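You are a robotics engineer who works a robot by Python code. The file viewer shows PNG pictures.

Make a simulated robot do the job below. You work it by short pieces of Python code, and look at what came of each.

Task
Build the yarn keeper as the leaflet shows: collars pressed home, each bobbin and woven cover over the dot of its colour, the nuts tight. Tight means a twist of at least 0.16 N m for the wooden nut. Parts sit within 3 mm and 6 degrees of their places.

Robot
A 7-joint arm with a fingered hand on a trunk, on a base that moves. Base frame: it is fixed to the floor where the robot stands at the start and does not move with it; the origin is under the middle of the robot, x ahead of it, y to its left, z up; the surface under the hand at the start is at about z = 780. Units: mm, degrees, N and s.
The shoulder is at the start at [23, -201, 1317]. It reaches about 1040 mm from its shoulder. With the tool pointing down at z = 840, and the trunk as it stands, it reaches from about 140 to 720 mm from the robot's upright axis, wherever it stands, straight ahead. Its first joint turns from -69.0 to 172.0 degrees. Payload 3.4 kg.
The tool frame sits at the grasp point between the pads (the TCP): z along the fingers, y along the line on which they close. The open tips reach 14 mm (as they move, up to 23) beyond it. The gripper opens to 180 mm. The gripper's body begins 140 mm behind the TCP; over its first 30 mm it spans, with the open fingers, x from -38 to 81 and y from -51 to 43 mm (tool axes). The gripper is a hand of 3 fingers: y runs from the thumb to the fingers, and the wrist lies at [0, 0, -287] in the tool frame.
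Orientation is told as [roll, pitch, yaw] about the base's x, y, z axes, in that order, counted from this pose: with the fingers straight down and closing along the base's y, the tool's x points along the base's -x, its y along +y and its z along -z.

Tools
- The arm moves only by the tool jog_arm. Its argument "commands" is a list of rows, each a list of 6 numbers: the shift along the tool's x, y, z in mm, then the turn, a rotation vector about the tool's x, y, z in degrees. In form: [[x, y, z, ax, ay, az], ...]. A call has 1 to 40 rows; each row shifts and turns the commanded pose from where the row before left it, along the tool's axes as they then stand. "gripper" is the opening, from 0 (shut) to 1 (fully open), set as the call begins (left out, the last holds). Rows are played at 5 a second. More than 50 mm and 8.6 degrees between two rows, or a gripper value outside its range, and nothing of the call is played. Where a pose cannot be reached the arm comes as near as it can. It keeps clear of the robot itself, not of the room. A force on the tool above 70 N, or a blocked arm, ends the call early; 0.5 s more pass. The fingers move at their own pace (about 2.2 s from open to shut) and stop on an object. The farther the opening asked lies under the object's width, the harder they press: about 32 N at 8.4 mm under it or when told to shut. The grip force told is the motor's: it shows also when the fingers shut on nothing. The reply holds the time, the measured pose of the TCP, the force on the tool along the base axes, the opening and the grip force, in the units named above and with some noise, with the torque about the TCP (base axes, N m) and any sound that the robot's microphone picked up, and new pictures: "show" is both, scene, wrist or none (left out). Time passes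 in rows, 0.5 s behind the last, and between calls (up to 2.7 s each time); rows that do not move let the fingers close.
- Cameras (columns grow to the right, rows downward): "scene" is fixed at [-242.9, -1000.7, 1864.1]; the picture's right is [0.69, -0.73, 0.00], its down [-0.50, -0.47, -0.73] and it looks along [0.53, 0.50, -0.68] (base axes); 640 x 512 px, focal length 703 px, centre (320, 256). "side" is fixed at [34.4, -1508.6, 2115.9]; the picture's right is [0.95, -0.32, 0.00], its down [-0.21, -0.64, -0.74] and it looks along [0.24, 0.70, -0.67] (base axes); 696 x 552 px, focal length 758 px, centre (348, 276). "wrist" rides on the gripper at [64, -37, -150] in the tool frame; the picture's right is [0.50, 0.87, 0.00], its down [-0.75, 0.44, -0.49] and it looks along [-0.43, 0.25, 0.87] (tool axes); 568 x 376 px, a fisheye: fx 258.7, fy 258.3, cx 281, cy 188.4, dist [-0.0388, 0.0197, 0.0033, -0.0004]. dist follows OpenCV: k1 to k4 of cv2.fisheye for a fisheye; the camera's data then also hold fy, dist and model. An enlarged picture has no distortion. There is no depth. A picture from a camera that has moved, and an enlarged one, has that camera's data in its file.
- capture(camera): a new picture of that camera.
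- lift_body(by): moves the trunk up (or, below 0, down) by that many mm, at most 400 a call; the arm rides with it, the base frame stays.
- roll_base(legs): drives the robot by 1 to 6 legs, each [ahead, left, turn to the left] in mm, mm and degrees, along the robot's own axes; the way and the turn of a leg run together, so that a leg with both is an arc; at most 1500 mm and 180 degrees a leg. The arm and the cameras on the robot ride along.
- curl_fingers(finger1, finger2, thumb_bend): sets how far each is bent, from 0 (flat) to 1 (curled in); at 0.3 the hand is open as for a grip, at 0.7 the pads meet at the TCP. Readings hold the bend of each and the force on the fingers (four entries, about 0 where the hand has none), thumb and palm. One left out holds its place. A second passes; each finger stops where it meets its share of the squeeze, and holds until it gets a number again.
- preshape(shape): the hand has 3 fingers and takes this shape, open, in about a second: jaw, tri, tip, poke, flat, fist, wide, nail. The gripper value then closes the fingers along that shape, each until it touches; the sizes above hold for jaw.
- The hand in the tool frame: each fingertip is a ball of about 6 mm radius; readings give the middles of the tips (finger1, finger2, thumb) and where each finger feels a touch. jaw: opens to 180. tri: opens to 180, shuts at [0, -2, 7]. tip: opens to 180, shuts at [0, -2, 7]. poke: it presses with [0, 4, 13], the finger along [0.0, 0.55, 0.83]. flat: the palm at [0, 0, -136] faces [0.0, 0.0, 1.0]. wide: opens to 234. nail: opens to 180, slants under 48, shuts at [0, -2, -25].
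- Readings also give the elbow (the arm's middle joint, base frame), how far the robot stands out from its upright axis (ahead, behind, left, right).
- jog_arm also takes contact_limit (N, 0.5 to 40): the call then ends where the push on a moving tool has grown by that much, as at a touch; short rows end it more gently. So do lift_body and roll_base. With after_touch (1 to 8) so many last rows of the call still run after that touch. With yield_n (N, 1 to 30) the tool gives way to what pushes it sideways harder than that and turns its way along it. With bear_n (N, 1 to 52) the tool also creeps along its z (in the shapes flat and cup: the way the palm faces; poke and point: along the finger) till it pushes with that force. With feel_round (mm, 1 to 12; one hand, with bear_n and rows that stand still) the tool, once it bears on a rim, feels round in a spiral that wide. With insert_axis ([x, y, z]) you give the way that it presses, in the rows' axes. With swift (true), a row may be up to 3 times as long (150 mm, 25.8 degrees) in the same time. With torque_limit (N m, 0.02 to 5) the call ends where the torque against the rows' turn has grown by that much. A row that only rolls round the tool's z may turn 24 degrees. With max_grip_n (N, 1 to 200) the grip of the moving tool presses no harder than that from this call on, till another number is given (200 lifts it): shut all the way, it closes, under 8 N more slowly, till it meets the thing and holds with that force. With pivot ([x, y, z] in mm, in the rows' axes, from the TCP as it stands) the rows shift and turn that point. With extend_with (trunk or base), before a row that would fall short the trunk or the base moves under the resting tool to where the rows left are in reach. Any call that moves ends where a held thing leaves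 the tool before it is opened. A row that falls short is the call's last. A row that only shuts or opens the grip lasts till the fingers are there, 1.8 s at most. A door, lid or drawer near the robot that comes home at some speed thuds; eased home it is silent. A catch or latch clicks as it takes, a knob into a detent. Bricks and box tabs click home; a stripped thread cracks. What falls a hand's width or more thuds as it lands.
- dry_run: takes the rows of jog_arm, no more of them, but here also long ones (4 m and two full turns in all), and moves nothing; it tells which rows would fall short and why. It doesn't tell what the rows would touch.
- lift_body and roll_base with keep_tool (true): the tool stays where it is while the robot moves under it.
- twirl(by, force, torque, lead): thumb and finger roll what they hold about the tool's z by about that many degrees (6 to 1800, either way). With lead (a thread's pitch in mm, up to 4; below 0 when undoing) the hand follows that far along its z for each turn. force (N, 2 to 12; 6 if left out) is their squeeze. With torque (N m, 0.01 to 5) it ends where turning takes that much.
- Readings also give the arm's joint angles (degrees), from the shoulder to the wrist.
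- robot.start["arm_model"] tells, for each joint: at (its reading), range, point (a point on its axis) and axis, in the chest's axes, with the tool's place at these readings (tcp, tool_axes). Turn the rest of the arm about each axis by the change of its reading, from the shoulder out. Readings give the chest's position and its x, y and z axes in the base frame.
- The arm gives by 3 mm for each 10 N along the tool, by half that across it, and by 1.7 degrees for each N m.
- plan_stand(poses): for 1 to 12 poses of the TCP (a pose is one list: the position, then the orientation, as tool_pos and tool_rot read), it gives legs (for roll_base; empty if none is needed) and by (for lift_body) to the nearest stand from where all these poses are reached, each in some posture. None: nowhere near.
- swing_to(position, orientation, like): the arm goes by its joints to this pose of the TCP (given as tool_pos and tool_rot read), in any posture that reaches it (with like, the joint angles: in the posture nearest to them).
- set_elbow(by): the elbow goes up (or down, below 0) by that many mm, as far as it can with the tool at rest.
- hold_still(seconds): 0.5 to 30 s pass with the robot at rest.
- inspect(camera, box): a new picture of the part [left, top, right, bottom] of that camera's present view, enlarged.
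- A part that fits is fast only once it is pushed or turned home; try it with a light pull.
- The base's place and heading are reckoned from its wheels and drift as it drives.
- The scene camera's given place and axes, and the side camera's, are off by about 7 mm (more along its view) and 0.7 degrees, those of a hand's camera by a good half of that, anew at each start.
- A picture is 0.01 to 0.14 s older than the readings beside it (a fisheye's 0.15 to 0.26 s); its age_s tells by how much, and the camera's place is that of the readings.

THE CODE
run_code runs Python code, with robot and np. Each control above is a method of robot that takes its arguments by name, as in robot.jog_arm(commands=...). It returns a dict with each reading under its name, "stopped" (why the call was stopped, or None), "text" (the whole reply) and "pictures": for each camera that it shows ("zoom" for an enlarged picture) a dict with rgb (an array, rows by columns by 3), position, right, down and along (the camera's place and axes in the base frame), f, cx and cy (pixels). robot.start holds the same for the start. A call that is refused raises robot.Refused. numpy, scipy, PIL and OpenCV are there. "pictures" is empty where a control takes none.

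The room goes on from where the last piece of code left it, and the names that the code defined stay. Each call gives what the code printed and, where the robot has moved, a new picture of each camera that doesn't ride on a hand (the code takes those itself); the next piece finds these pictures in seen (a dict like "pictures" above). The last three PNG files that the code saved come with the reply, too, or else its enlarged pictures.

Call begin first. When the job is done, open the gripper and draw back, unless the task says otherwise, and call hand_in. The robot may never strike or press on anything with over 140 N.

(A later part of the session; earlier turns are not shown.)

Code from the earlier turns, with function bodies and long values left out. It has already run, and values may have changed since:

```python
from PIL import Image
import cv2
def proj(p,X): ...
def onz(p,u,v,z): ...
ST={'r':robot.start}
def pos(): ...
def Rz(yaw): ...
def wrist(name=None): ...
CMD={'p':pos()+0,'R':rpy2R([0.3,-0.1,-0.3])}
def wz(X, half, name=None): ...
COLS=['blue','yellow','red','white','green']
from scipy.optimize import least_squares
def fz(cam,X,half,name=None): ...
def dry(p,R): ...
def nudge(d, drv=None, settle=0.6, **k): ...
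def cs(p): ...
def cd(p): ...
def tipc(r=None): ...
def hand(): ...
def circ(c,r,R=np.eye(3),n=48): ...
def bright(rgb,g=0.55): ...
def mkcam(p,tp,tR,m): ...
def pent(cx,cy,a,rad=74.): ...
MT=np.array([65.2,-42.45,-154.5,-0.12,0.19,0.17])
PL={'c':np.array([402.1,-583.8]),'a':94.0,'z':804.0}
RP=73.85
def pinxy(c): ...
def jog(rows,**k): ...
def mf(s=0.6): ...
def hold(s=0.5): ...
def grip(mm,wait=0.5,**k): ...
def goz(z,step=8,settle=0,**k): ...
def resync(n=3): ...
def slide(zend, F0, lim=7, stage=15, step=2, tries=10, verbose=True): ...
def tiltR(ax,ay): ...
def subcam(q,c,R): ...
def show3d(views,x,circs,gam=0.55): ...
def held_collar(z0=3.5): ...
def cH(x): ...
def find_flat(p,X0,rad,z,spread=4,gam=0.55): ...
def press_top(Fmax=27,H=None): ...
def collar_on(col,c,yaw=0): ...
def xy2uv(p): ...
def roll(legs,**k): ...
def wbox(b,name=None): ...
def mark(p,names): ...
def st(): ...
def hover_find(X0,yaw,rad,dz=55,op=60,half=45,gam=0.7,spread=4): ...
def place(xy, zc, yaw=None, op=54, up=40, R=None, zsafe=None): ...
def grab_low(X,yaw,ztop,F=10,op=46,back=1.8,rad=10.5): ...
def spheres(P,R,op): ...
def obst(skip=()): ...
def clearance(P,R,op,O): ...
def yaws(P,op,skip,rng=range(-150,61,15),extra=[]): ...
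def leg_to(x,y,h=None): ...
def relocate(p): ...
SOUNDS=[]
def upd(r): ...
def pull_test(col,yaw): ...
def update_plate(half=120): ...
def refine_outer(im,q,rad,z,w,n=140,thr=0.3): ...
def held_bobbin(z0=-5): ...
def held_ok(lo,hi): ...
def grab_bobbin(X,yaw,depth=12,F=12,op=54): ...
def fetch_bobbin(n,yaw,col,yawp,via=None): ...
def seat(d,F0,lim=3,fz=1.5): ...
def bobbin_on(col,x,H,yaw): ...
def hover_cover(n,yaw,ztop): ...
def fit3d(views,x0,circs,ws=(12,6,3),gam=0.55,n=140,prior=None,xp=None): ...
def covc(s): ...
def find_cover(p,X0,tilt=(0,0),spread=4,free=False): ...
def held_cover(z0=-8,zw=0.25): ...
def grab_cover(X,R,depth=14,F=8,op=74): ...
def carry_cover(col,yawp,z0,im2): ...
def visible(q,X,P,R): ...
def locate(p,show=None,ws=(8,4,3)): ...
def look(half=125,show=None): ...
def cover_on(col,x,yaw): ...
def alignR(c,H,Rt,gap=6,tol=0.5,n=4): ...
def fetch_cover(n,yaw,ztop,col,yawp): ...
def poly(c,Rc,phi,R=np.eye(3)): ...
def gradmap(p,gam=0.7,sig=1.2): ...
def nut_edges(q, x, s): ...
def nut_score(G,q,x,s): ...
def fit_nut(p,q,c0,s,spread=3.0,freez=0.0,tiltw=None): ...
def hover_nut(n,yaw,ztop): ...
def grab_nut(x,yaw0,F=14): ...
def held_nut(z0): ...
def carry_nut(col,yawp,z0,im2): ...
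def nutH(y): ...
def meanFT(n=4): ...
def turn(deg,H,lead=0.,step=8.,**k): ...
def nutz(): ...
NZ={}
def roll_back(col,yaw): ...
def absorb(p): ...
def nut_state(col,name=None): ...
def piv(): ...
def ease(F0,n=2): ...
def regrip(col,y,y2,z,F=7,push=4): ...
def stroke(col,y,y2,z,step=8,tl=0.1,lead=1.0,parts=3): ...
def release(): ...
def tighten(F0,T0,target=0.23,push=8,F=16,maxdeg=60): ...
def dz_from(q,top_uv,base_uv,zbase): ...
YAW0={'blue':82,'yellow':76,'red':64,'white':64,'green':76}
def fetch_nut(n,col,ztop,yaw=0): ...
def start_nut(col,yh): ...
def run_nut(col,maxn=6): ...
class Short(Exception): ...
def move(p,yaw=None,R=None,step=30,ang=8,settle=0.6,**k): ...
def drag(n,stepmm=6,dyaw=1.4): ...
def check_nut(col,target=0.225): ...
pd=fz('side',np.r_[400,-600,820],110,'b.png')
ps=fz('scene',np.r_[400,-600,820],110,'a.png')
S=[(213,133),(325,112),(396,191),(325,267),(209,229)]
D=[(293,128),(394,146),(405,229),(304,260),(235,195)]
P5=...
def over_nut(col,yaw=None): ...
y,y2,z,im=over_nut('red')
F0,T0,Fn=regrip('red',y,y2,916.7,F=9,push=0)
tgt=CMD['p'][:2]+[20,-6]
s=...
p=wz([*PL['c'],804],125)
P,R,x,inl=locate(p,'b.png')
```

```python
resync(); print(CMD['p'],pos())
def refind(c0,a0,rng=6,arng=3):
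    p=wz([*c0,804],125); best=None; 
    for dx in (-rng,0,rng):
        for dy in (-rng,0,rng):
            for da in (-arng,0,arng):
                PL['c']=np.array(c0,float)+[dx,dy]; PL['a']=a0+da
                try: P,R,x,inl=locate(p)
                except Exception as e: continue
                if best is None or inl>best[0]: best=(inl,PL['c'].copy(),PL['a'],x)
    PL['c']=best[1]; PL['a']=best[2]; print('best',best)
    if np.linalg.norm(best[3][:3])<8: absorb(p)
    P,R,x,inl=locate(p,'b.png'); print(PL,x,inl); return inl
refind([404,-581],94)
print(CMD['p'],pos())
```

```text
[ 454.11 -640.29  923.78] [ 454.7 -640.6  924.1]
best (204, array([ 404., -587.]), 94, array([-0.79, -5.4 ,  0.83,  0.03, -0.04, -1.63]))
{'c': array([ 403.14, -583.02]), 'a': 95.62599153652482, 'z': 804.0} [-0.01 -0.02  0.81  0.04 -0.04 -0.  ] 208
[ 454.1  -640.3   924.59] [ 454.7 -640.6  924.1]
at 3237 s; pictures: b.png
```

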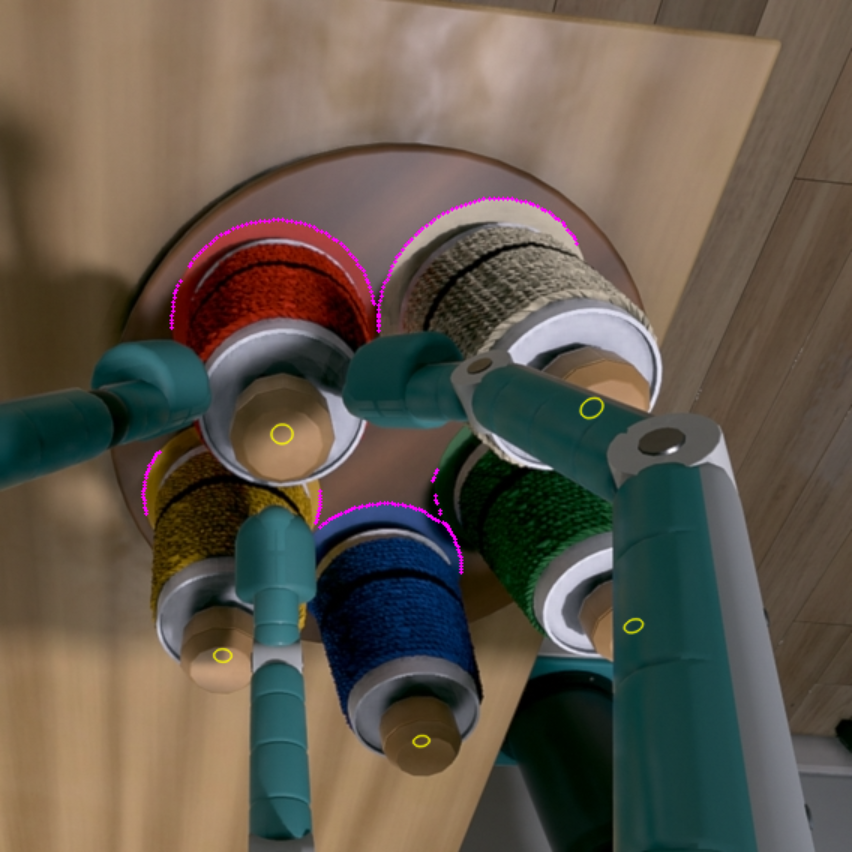

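```python
ims=[]
for yw in (64,54):
    y,y2,z,im=over_nut('red',yw); ims.append(im); print(y)
def clean_twist(col,y,y2,target=0.22,F=16,maxdeg=50):
    F0,T0,Fn=regrip(col,y,y2,916.9,F=7,push=0); hand()
    c=tipc()[0]
    if np.hypot(*c)>5 or not held_ok(20,36): print('bad grip'); release(); nudge([0,0,9]); return None
    grip(0,0.8,max_grip_n=F); ease(F0); hand()
    log=[]; tot=0; hits=0
    while True:
        Fm,T=meanFT(6); Fm=Fm-F0; tz=(T-T0)[2]; c=tipc()[0]
        log.append((tot,round(float(tz),3),[round(float(f),1) for f in Fm],[round(float(v),1) for v in c]))
        if np.hypot(*Fm[:2])>4.5 or np.hypot(*c)>7 or tz<-0.14: print('ABORT'); break
        if tz>=target: 
            hits+=1
            if hits>=2: break
            continue
        if tot>=maxdeg or ST['r']['joint angles'][6]>168: break
        if np.hypot(*Fm[:2])>2.5: ease(F0,1)
        d=1.5 if tz>target-0.06 else 2.5
        turn(d,piv(),lead=1.0,step=1.0); tot+=d
    print('  twist',log); print('  tcp z',pos()[2])
    if tz>0.1: turn(-5,piv(),step=2)
    release(); Fm,T=meanFT(6); print('  free',Fm-F0,T-T0,'net twist',round(tz-(T-T0)[2],3))
    nudge([0,0,9.5]); return tz
tz=clean_twist('red',y,y2)
y,y2,z,im=nut_state('red'); ims.append(im)
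Image.fromarray(np.hstack(ims)).save('a.png'); print(SOUNDS)
```

```text
red nut top z by size 917.49 by sight 916.42; phase on plate 19.9 score 2.46; plate moved [-1.3   0.18] 1.7 205
[ 0.9  -0.27  6.65  0.    0.    8.52]
 red nut top z by size 916.86 by sight 916.97; phase on plate 24.1 score 2.34; plate moved [-1.3   0.18] 1.7 221
[-0.07 -0.14  7.22  0.    0.   24.25]
tips [[16.2, 9.3, 7.5], [-15.5, 8.5, 7.4], [0.6, -18.4, 5.8]] centre [ 0.58 -0.14] 18.255033676644928 [7.5 7.4 5.8] forces [5.0, 5.8, 0.0] [0.0, 5.2, 0.1] touch [[13.3, 6.4, 5.6], [-12.8, 6.1, 7.6], [-0.5, -14.6, 4.8]] open 28.2 ff 6.5
tips [[15.0, 8.9, 6.7], [-15.5, 8.5, 7.4], [-0.6, -17.8, 6.7]] centre [-0.13 -0.17] 17.641042434339237 [6.7 7.4 6.7] forces [9.7, 10.0, 0.0] [0.0, 9.9, 0.1] touch [[11.8, 6.7, 5.7], [-12.6, 6.3, 7.3], [-0.1, -14.4, 4.8]] open 27.5 ff 11.0
  twist [(0, -0.003, [0.3, 0.5, -0.7], [-0.1, -0.2]), (2.5, 0.013, [0.2, 0.5, -0.4], [0.1, 0.4]), (5.0, 0.03, [1.5, 0.2, -0.1], [1.0, 0.1]), (7.5, 0.108, [1.2, -0.1, -0.1], [0.7, 0.6]), (10.0, 0.202, [1.2, -1.9, -0.1], [1.2, 0.2]), (11.5, 0.207, [0.8, -1.0, -0.1], [1.1, 0.1]), (13.0, 0.22, [0.3, -0.4, -0.7], [1.6, -0.6]), (14.5, 0.208, [-1.0, -2.2, -0.2], [1.7, 0.1]), (16.0, 0.258, [0.9, -2.6, -0.4], [1.7, 0.1]), (16.0, 0.243, [0.8, -2.6, -0.6], [2.0, 0.2])]
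  tcp z 914.3
  free [-0.24 -0.    0.09] [-0.   -0.03 -0.01] net twist 0.248
 red nut top z by size 918.60 by sight 916.20; phase on plate 20.8 score 2.61; plate moved [-2.85  0.13] 1.2 201
[]
at 3299 s; pictures: scene, side, a.png
```

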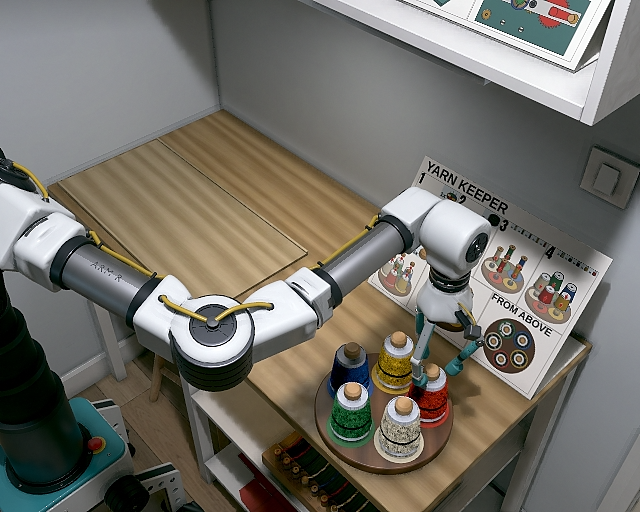

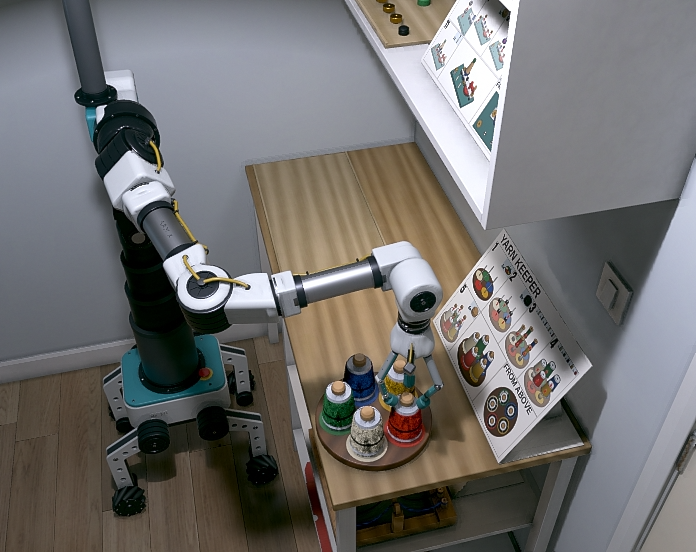

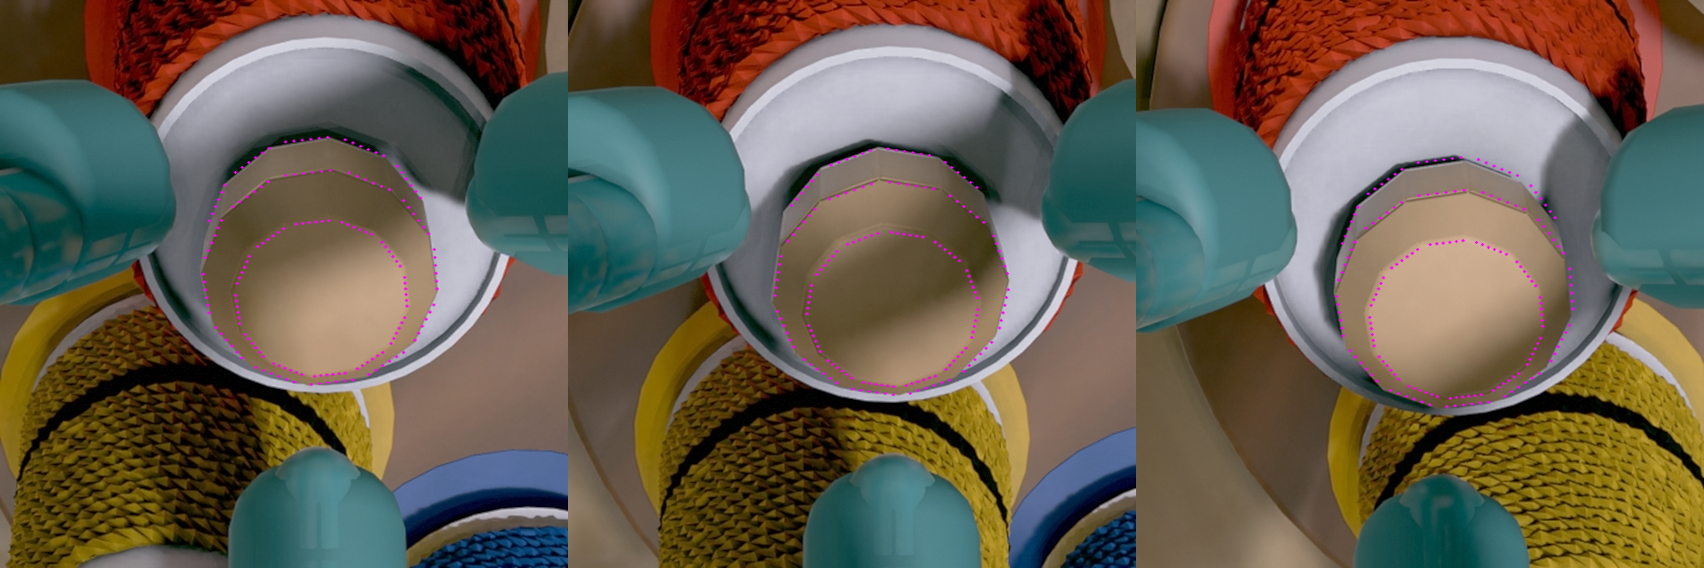

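```python
ims=[]
for col in ('white','green'):
    y,y2,z,im=over_nut(col)
    tz=clean_twist(col,y,y2)
    y,y2,z,im=nut_state(col); ims.append(im)
    if tz is None or tz<0.2: break
Image.fromarray(np.hstack(ims)).save('a.png'); print(SOUNDS)
```

```text
white nut top z by size 917.85 by sight 917.07; phase on plate 3.9 score 2.35; plate moved [-2.85  0.13] 1.2 199
tips [[16.9, 10.4, 6.6], [-15.7, 8.6, 7.1], [0.4, -18.3, 7.8]] centre [1.1  0.39] 18.70204686424578 [6.6 7.1 7.8] forces [4.2, 4.2, 0.1] [0.0, 4.3, 0.0] touch [[13.8, 6.6, 6.6], [-11.8, 7.5, 7.7], [-0.2, -14.1, 6.2]] open 25.7 ff 4.7
tips [[15.8, 10.4, 7.1], [-14.8, 9.3, 7.7], [-0.4, -17.3, 5.3]] centre [0.83 0.57] 17.908188972891267 [7.1 7.7 5.3] forces [13.4, 13.3, 0.1] [0.0, 15.7, 0.0] touch [[13.1, 7.1, 6.8], [-12.8, 6.0, 6.8], [-0.5, -13.6, 6.3]] open 25.9 ff 15.9
ABORT
  twist [(0, 0.038, [0.6, 1.2, -0.0], [1.0, 0.6]), (2.5, -0.093, [2.9, 0.6, -0.1], [2.6, 0.5]), (5.0, -0.152, [2.8, -1.3, -0.2], [2.6, 0.9])]
  tcp z 914.3
  free [-0.05  0.09  0.21] [-0.    0.01 -0.02] net twist -0.133
 white nut top z by size 920.26 by sight 916.68; phase on plate 0.2 score 2.61; plate moved [-2.85  0.13] 1.2 186
[]
at 3336 s; pictures: scene, side, a.png
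```

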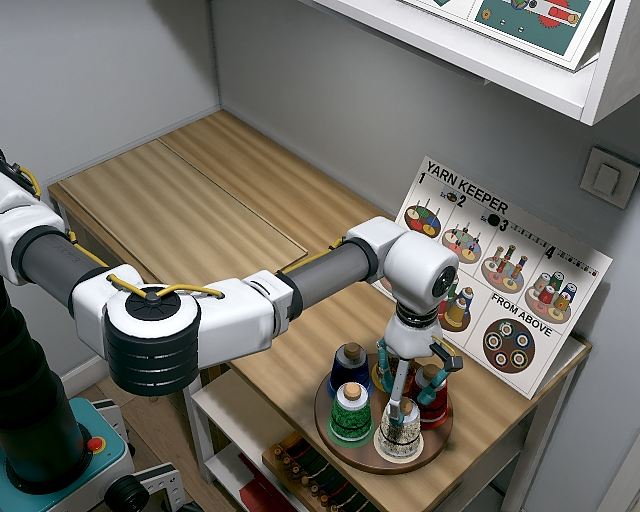

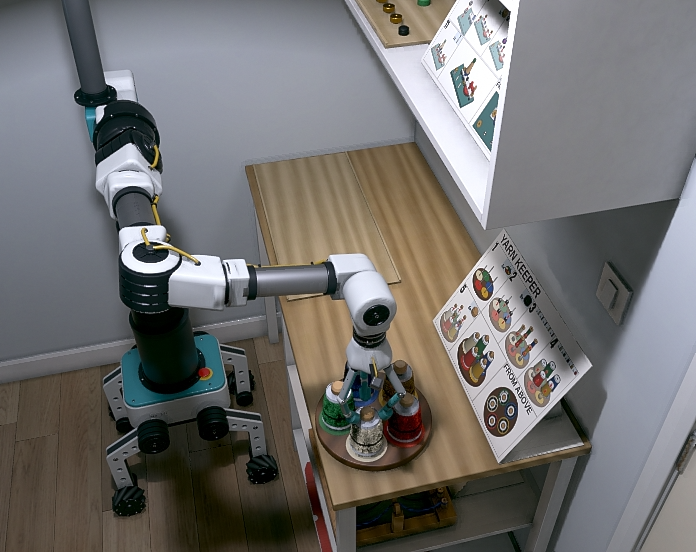

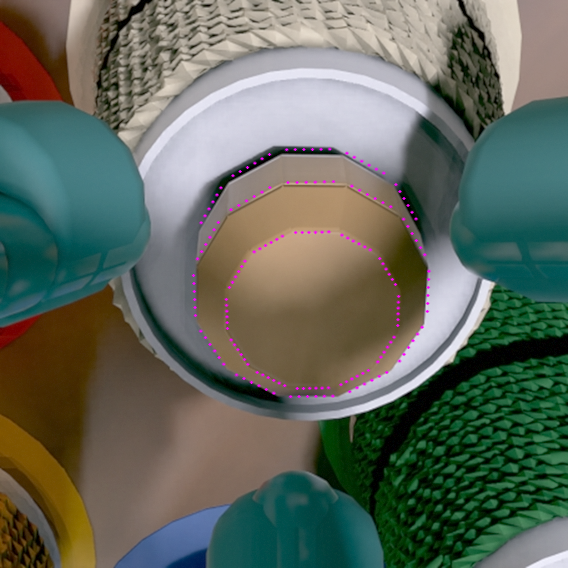

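```python
def clean_twist(col,y,y2,target=0.22,maxdeg=50):
    F0,T0,Fn=regrip(col,y,y2,916.9,F=8,push=0); hand()
    c=tipc()[0]
    if np.hypot(*c)>5 or not held_ok(20,36): print('bad grip'); release(); nudge([0,0,9]); return None
    log=[]; tot=0; hits=0; G=8; last=-1
    while True:
        Fm,T=meanFT(5); Fm=Fm-F0; tz=(T-T0)[2]; c=tipc()[0]
        log.append((tot,G,round(float(tz),3),[round(float(f),1) for f in Fm],[round(float(v),1) for v in c]))
        if np.hypot(*Fm[:2])>4.5 or np.hypot(*c)>7 or tz<-0.11: print('ABORT'); break
        if tz>=target: 
            hits+=1
            if hits>=2: break
            continue
        if tot>=maxdeg or ST['r']['joint angles'][6]>168: break
        if np.hypot(*Fm[:2])>2.5: ease(F0,1)
        if G<16 and tz>0.08+0.015*(G-8): G+=4; grip(0,0,max_grip_n=G)
        elif G<16 and tot>=12+(G-8)*2: G+=4; grip(0,0,max_grip_n=G)
        d=1.5 if tz>target-0.06 else 3
        turn(d,piv(),lead=1.0,step=1.5); tot+=d
    print('  twist',log); print('  tcp z',pos()[2])
    if tz>0.1: turn(-3,piv(),step=1.5)
    release(); Fm,T=meanFT(6); print('  free',Fm-F0,T-T0,'net twist',round(tz-(T-T0)[2],3))
    nudge([0,0,9.5]); return tz
y,y2,z,im=over_nut('white')
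tz=clean_twist('white',y,y2)
y,y2,z,im=nut_state('white','a.png'); print(SOUNDS)
```

```text
white nut top z by size 918.37 by sight 916.67; phase on plate 3.6 score 2.37; plate moved [-5.17  0.16] 0.9 197
tips [[15.7, 8.0, 6.9], [-16.1, 8.4, 6.6], [-0.5, -18.6, 6.2]] centre [-0.31 -0.48] 18.11789873148331 [6.9 6.6 6.2] forces [5.3, 3.7, 0.0] [0.0, 5.0, 0.1] touch [[13.1, 5.0, 6.4], [-13.0, 5.7, 7.1], [0.1, -15.0, 5.6]] open 27.5 ff 6.0
  twist [(0, 8, -0.013, [-1.7, -0.6, 0.1], [-0.3, -0.5]), (3, 8, 0.045, [-1.1, 1.6, 0.1], [-0.4, -0.5]), (6, 8, 0.083, [-0.3, 1.7, 0.1], [-0.4, -0.0]), (9, 12, -0.109, [3.0, 0.7, 0.2], [0.0, 1.0]), (12, 12, -0.049, [2.7, -0.3, 0.1], [0.5, 1.0]), (15, 12, 0.025, [0.8, -0.9, 0.1], [-0.2, 0.8]), (18, 12, 0.077, [-0.2, -2.3, 0.1], [0.7, 1.0]), (21, 12, 0.111, [0.9, -2.1, -0.0], [0.7, 1.0]), (24, 16, 0.109, [-0.5, -2.7, 0.0], [-0.0, 1.9]), (27, 16, 0.119, [-2.3, -1.4, 0.1], [-1.1, 1.7]), (30, 16, 0.183, [-2.2, -1.4, 0.1], [-1.5, 1.3]), (31.5, 16, 0.209, [-2.3, 1.0, -0.0], [-1.5, 1.8]), (33.0, 16, 0.245, [-2.6, 1.3, 0.1], [-1.1, 2.1]), (33.0, 16, 0.247, [-2.6, 1.3, 0.2], [-1.0, 2.3])]
  tcp z 913.2
  free [-0.12  0.2   0.15] [-0.03  0.02 -0.01] net twist 0.26
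 white nut top z by size 920.37 by sight 916.80; phase on plate 28.5 score 2.56; plate moved [-4.32 -0.72] 0.6 113
[]
at 3411 s; pictures: scene, side, a.png
```

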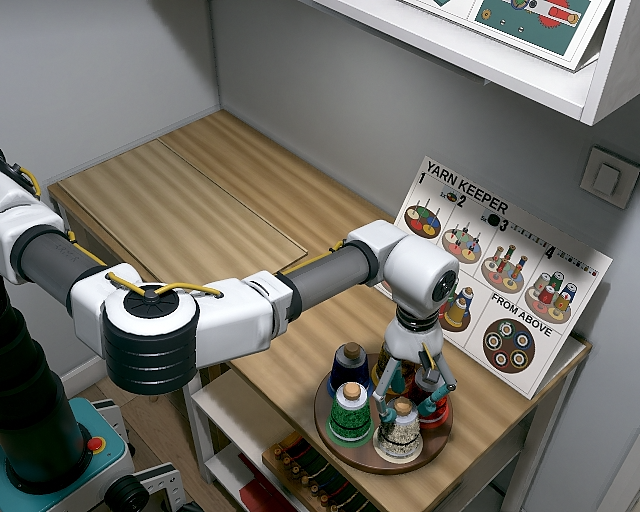

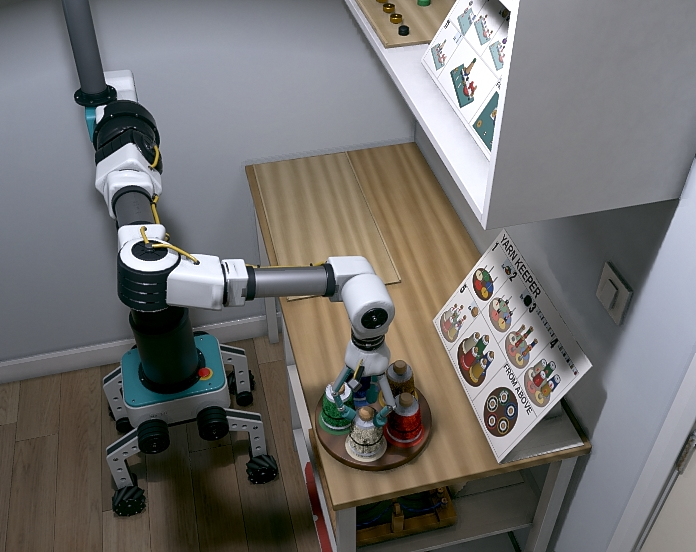

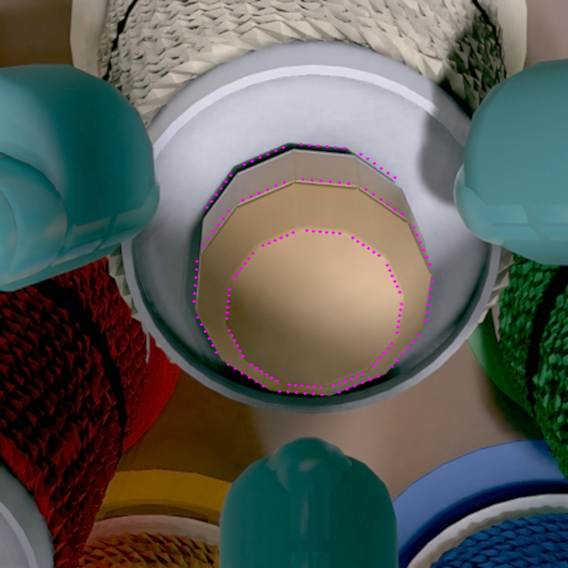

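```python
y,y2,z,im=over_nut('green')
tz=clean_twist('green',y,y2)
y,y2,z,im=nut_state('green','a.png'); print(SOUNDS)
```

```text
green nut top z by size 918.12 by sight 917.10; phase on plate 17.2 score 2.37; plate moved [-4.17  0.34] 0.4 263
tips [[16.0, 9.5, 7.1], [-16.4, 8.9, 7.6], [-0.2, -16.8, 5.3]] centre [-0.05  1.25] 18.049254482713707 [7.1 7.6 5.3] forces [6.2, 5.7, 0.0] [0.0, 5.7, 0.0] touch [[13.3, 8.4, 7.4], [-12.1, 8.0, 5.7], [0.5, -13.5, 5.8]] open 26.8 ff 7.4
  twist [(0, 8, -0.013, [0.9, -0.0, -0.1], [-0.2, 1.3]), (3, 8, 0.067, [1.2, 0.0, 0.1], [0.4, 1.1]), (6, 8, 0.131, [2.0, -0.0, 0.9], [1.1, 1.3]), (9, 12, 0.243, [2.5, -0.6, 1.0], [1.0, 1.9]), (9, 12, 0.233, [2.9, -0.8, 0.9], [1.0, 1.9])]
  tcp z 912.1
  free [-0.12 -0.24 -0.15] [-0.01  0.01  0.  ] net twist 0.233
 green nut top z by size 919.72 by sight 916.66; phase on plate 7.3 score 2.50; plate moved [-4.17  0.34] 0.4 252
[]
at 3451 s; pictures: scene, side, a.png
```

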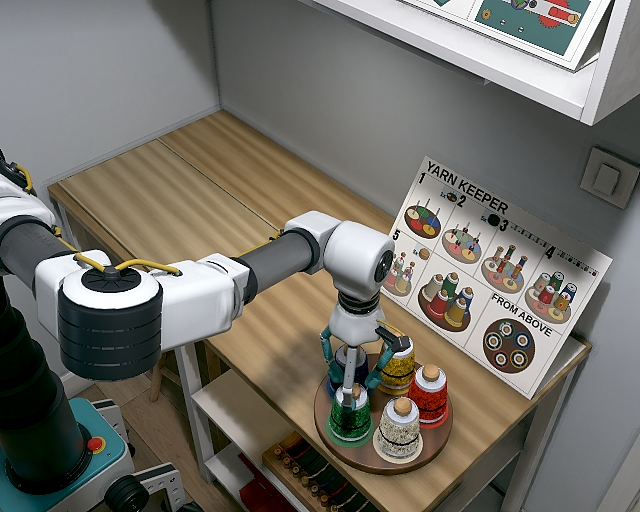

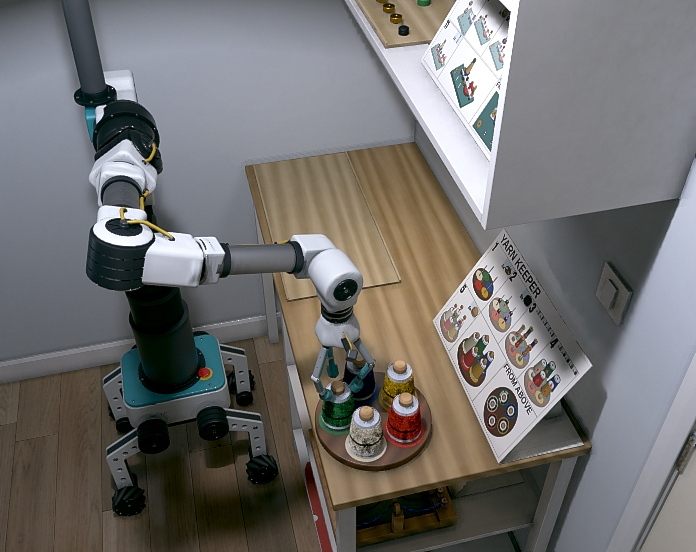

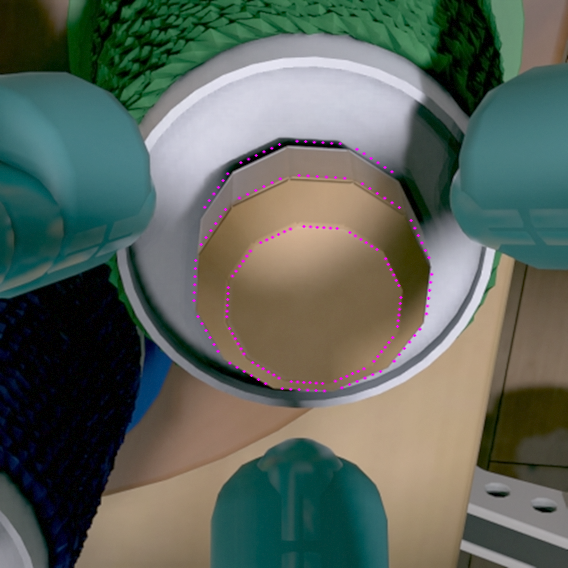

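```python
y,y2,z,im=over_nut('blue')
tz=clean_twist('blue',y,y2)
y,y2,z,im=nut_state('blue','a.png'); print(SOUNDS)
```

```text
blue nut top z by size 916.64 by sight 917.03; phase on plate 6.8 score 2.44; plate moved [-4.17  0.34] 0.4 338
tips [[15.8, 9.9, 7.1], [-16.4, 8.7, 5.8], [-0.3, -19.5, 7.0]] centre [ 0.07 -0.59] 18.910018427438477 [7.1 5.8 7. ] forces [4.7, 4.3, 0.0] [0.1, 5.2, 0.0] touch [[13.2, 7.8, 6.9], [-11.8, 7.0, 6.4], [0.5, -14.7, 6.1]] open 26.6 ff 5.4
  twist [(0, 8, -0.004, [0.4, 0.1, 0.1], [0.5, -0.8]), (3, 8, 0.012, [-0.1, 1.5, 0.2], [0.7, -0.9]), (6, 8, 0.056, [-1.6, 2.2, 0.6], [-0.5, -0.1]), (9, 8, 0.102, [-1.9, 1.0, 0.7], [-0.1, -0.3]), (12, 12, 0.194, [-1.6, 2.3, -0.0], [0.2, -0.5]), (13.5, 16, 0.2, [-0.4, 2.2, -0.2], [1.1, -1.3]), (15.0, 16, 0.204, [-1.0, 2.3, -0.1], [0.7, -1.5]), (16.5, 16, 0.246, [1.2, 0.5, 0.1], [0.7, -1.5]), (16.5, 16, 0.26, [1.3, 0.0, 0.0], [1.6, -2.9])]
  tcp z 914.1
  free [ 0.02  0.02 -0.04] [-0.03  0.01 -0.01] net twist 0.273
 blue nut top z by size 916.93 by sight 917.08; phase on plate 6.6 score 2.41; plate moved [-4.17  0.34] 0.4 335
[]
at 3508 s; pictures: scene, side, a.png
```

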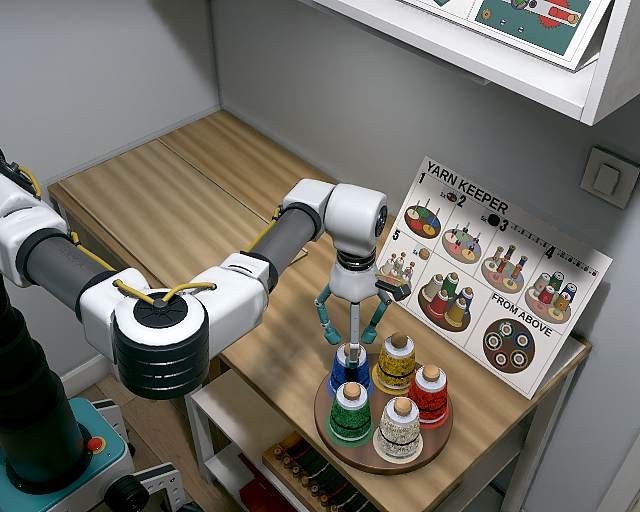

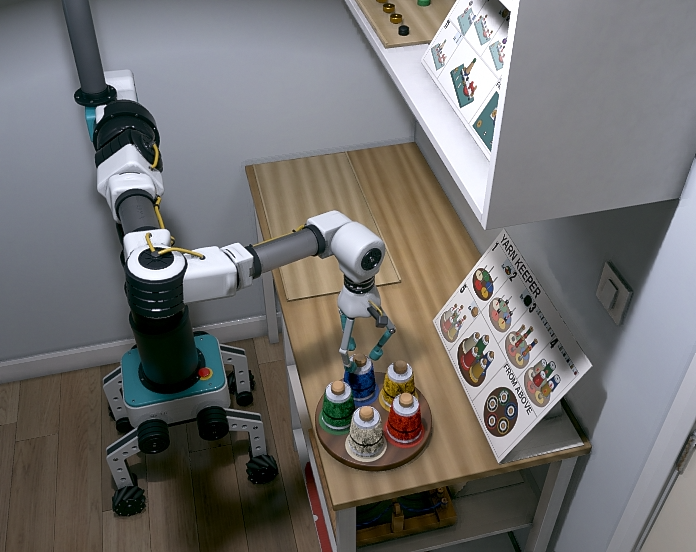

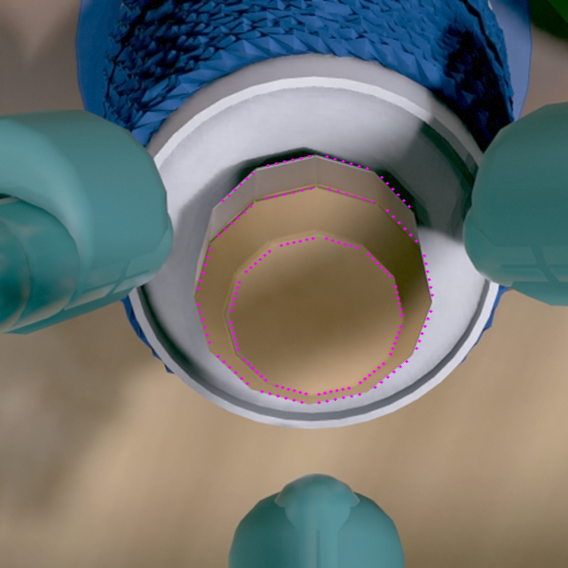

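```python
y,y2,z,im=over_nut('yellow')
tz=clean_twist('yellow',y,y2)
y,y2,z,im=nut_state('yellow','a.png'); print(SOUNDS)
```

```text
yellow nut top z by size 917.56 by sight 916.41; phase on plate 4.7 score 2.55; plate moved [-4.17  0.34] 0.4 221
tips [[16.5, 8.8, 8.0], [-15.0, 8.6, 6.9], [-0.4, -17.8, 7.9]] centre [0.8 0.1] 17.9437697433777 [8.  6.9 7.9] forces [8.6, 6.8, 0.0] [0.0, 8.0, 0.1] touch [[12.7, 7.4, 6.8], [-11.9, 6.4, 7.0], [-0.6, -15.2, 5.6]] open 25.5 ff 8.1
  twist [(0, 8, -0.017, [-1.0, -2.1, 0.1], [0.8, 0.1]), (3, 8, 0.025, [-1.1, -1.1, 0.1], [1.1, 0.4]), (6, 8, 0.101, [0.4, -1.3, 0.4], [1.6, 0.1]), (9, 12, 0.151, [2.2, -2.4, -0.0], [1.7, -0.1]), (12, 16, 0.245, [1.9, -0.7, 0.0], [1.4, 1.0]), (12, 16, 0.271, [1.3, -0.9, 0.1], [1.0, 0.8])]
  tcp z 914.8
  free [-0.1   0.17  0.11] [ 0.02 -0.    0.01] net twist 0.265
 yellow nut top z by size 918.07 by sight 916.14; phase on plate 2.6 score 2.68; plate moved [-4.17  0.34] 0.4 279
[]
at 3557 s; pictures: scene, side, a.png
```

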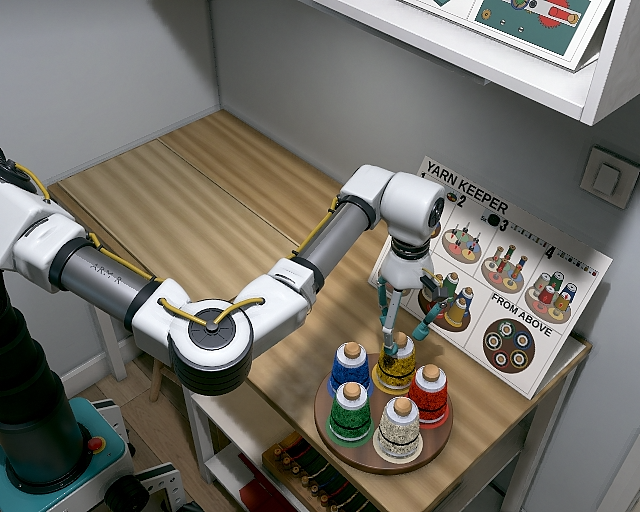

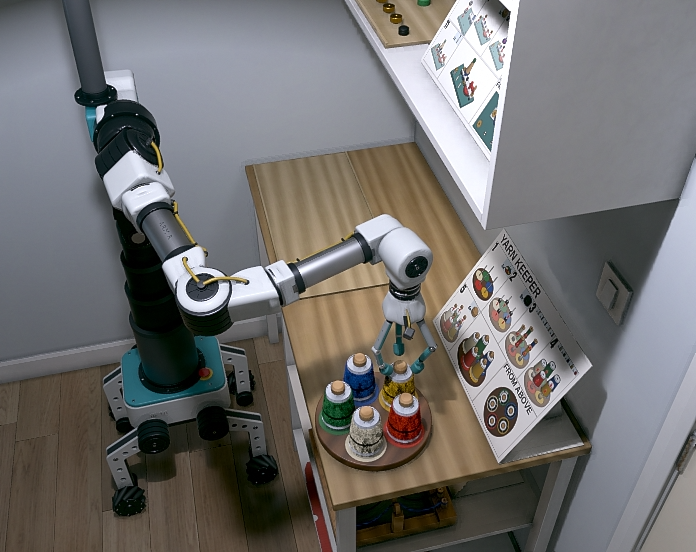

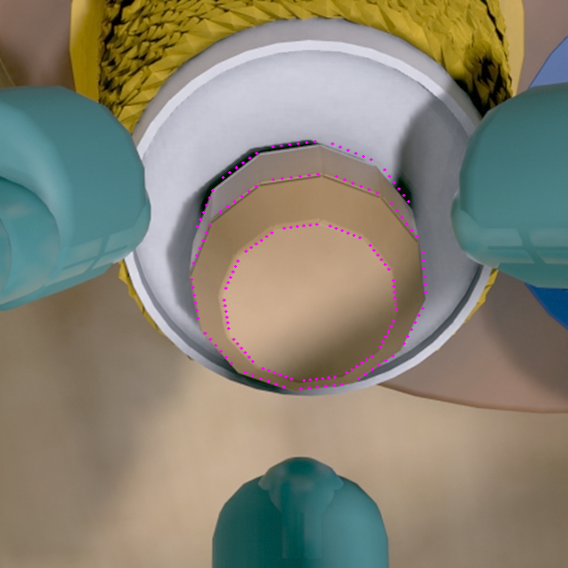

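```python
goz(960,8,0.5); assert pos()[2]>954
t=dry([415,-530,985],Rz(60)); print(t); assert t.startswith('every row')
move([415,-530,985],yaw=60,step=15,settle=1.0); grip(100); resync()
p=wz([*PL['c'],840],125,'a.png'); x,inl=absorb(p); print(PL,x,inl)
```

```text
every row is in reach
fingertips at the last pose, as now bent (base frame): [[391.0, -544.0, 978.0], [415.0, -504.0, 978.0], [440.0, -545.0, 977.0]]
{'c': array([ 400.27, -582.86]), 'a': 94.39344440140952, 'z': 804.0} [0.02 0.78 0.4  0.02 0.01 0.17] 346
at 3564 s; pictures: scene, side, a.png
```

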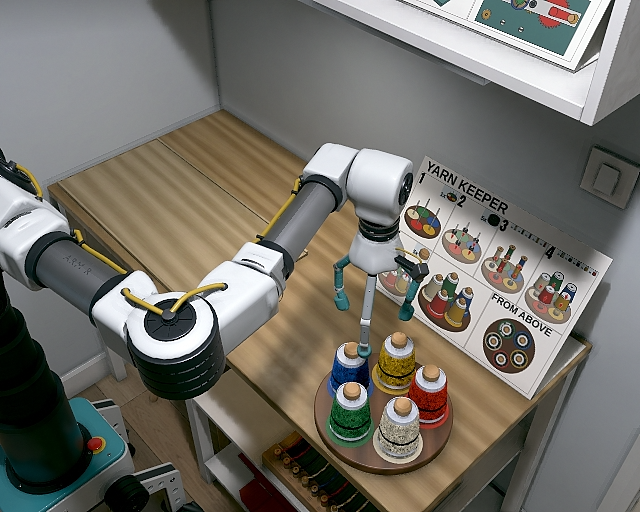

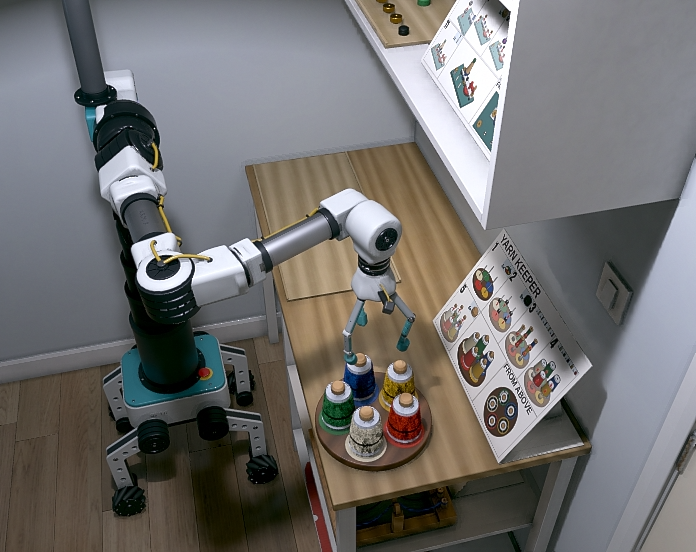

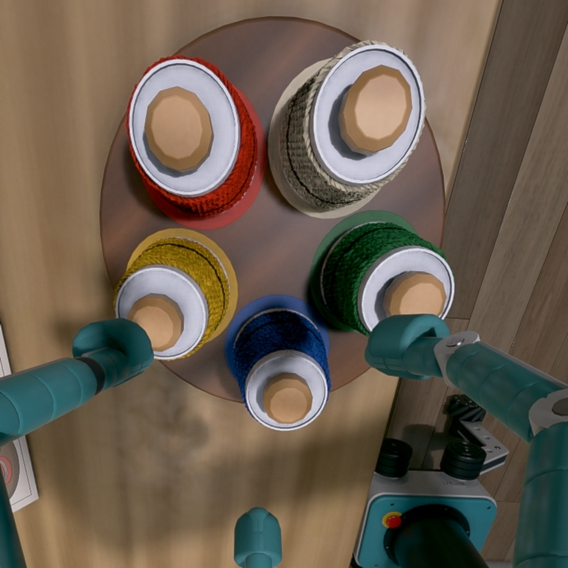

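```python
P,R,x,inl=locate(p); q=mkcam(p,P,R,MT)
im=cv2.resize(bright(p['rgb'],0.8),None,fx=2,fy=2,interpolation=cv2.INTER_CUBIC)
for c in COLS:
    c0=pinxy(c)
    xf,n=fit3d([(p,q)],[*c0,899.0,0,0],[(25.5,0),(36.8,-79,0.5,2,'outer')],ws=(6,4,3),gam=0.8,n=100,prior=[0.001,0.001,0.3,0.05,0.05])
    print(c,'offset',np.round(xf[:2]-c0,2),'top z',round(xf[2],1),'tilt',np.round(xf[3:5],2),n)
    for r_,z_ in ((25.5,899.),(36.8,820.)):
        uv=proj(q,circ([*c0,z_],r_,n=60))*2+0.5
        for u,v in uv: cv2.circle(im,(int(round(u)),int(round(v))),1,(255,0,255),-1)
Image.fromarray(im).save('a.png')
```

```text
blue offset [-0.2  -0.55] top z 899.1 tilt [ 0.29 -1.28] 54
yellow offset [-1.24 -1.81] top z 897.3 tilt [-0.   -0.02] 70
red offset [-1.33 -1.03] top z 897.9 tilt [ 1.16 -3.43] 91
white offset [0.1  0.62] top z 896.4 tilt [1.37 1.05] 78
green offset [ 1.56 -0.13] top z 899.8 tilt [ 1.75 -3.67] 72
at 3564 s; pictures: a.png
```

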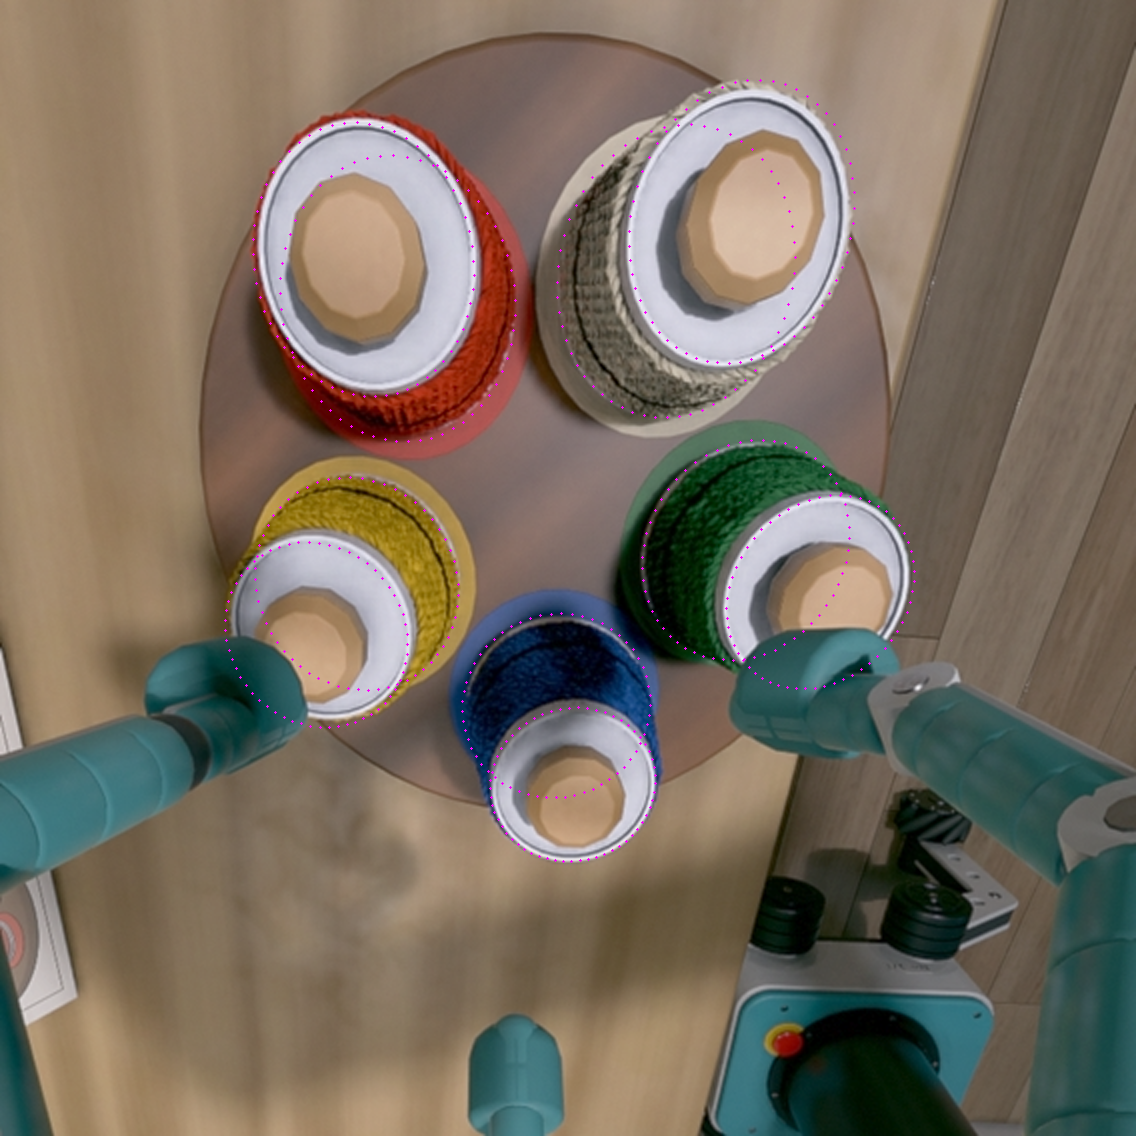

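```python
t=dry([480,-330,985],Rz(10)); print(t); assert t.startswith('every row')
move([480,-330,985],yaw=10,step=20,settle=0.5)
t=dry([500,-150,985],Rz(0)); print(t)
if t.startswith('every row'): move([500,-150,985],yaw=0,step=20,settle=0.5)
jog([[0]*6]*3,gripper=1.0,max_grip_n=200); hold(2); print(pos(),ST['r']['opening'],mf(),SOUNDS); st()
fz('scene',np.r_[PL['c'],850],75,'a.png'); fz('side',np.r_[PL['c'],850],70,'b.png'); fz('scene',[660,-560,900],95,'c.png')
```

```text
every row is in reach
fingertips at the last pose, as now bent (base frame): [[429.0, -311.0, 980.0], [524.0, -294.0, 980.0], [492.0, -386.0, 979.0]]
every row is in reach
fingertips at the last pose, as now bent (base frame): [[453.0, -122.0, 980.0], [550.0, -122.0, 980.0], [502.0, -206.0, 979.0]]
[ 503.3 -150.4  987.7] 178.6 [-0.27 -0.4  -0.3 ] []
q [75.6, 49.8, -67.4, 122.3, 86.2, -104.0, -22.9] elbow [272.9, -425.3, 1193.8] out [598.0, 271.0, 261.0, 559.0] chest z 1257.1
at 3574 s; pictures: scene, side, a.png, b.png, c.png
```

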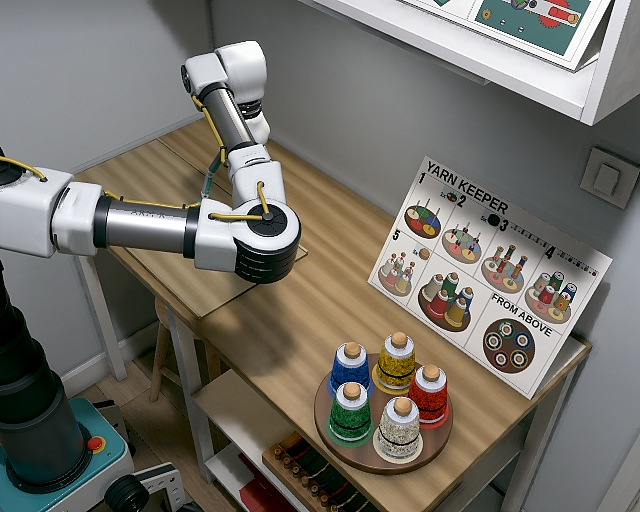

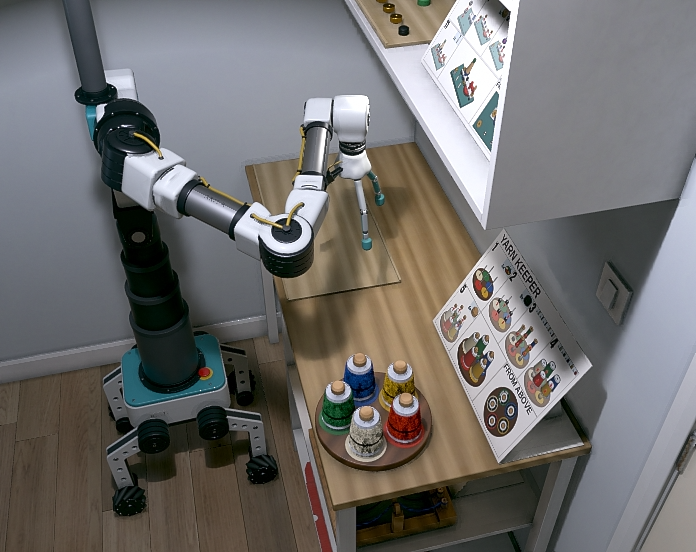

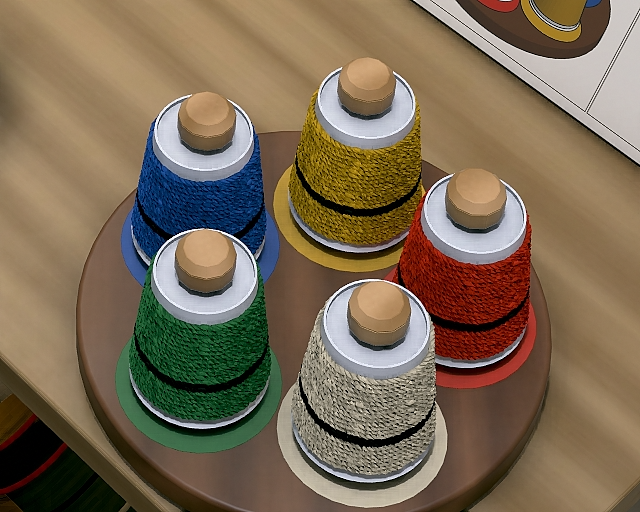

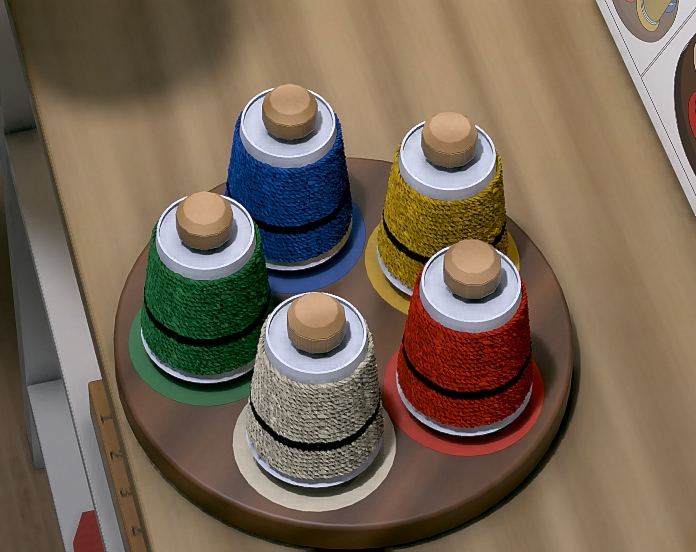

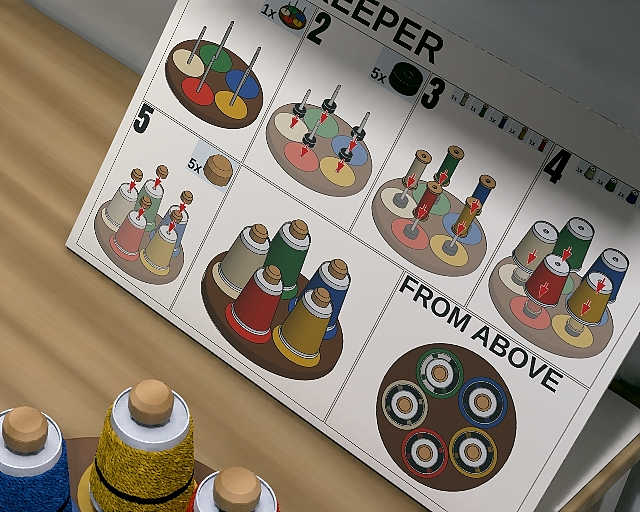

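Request:
hand_in()

```text
Handed in.
```

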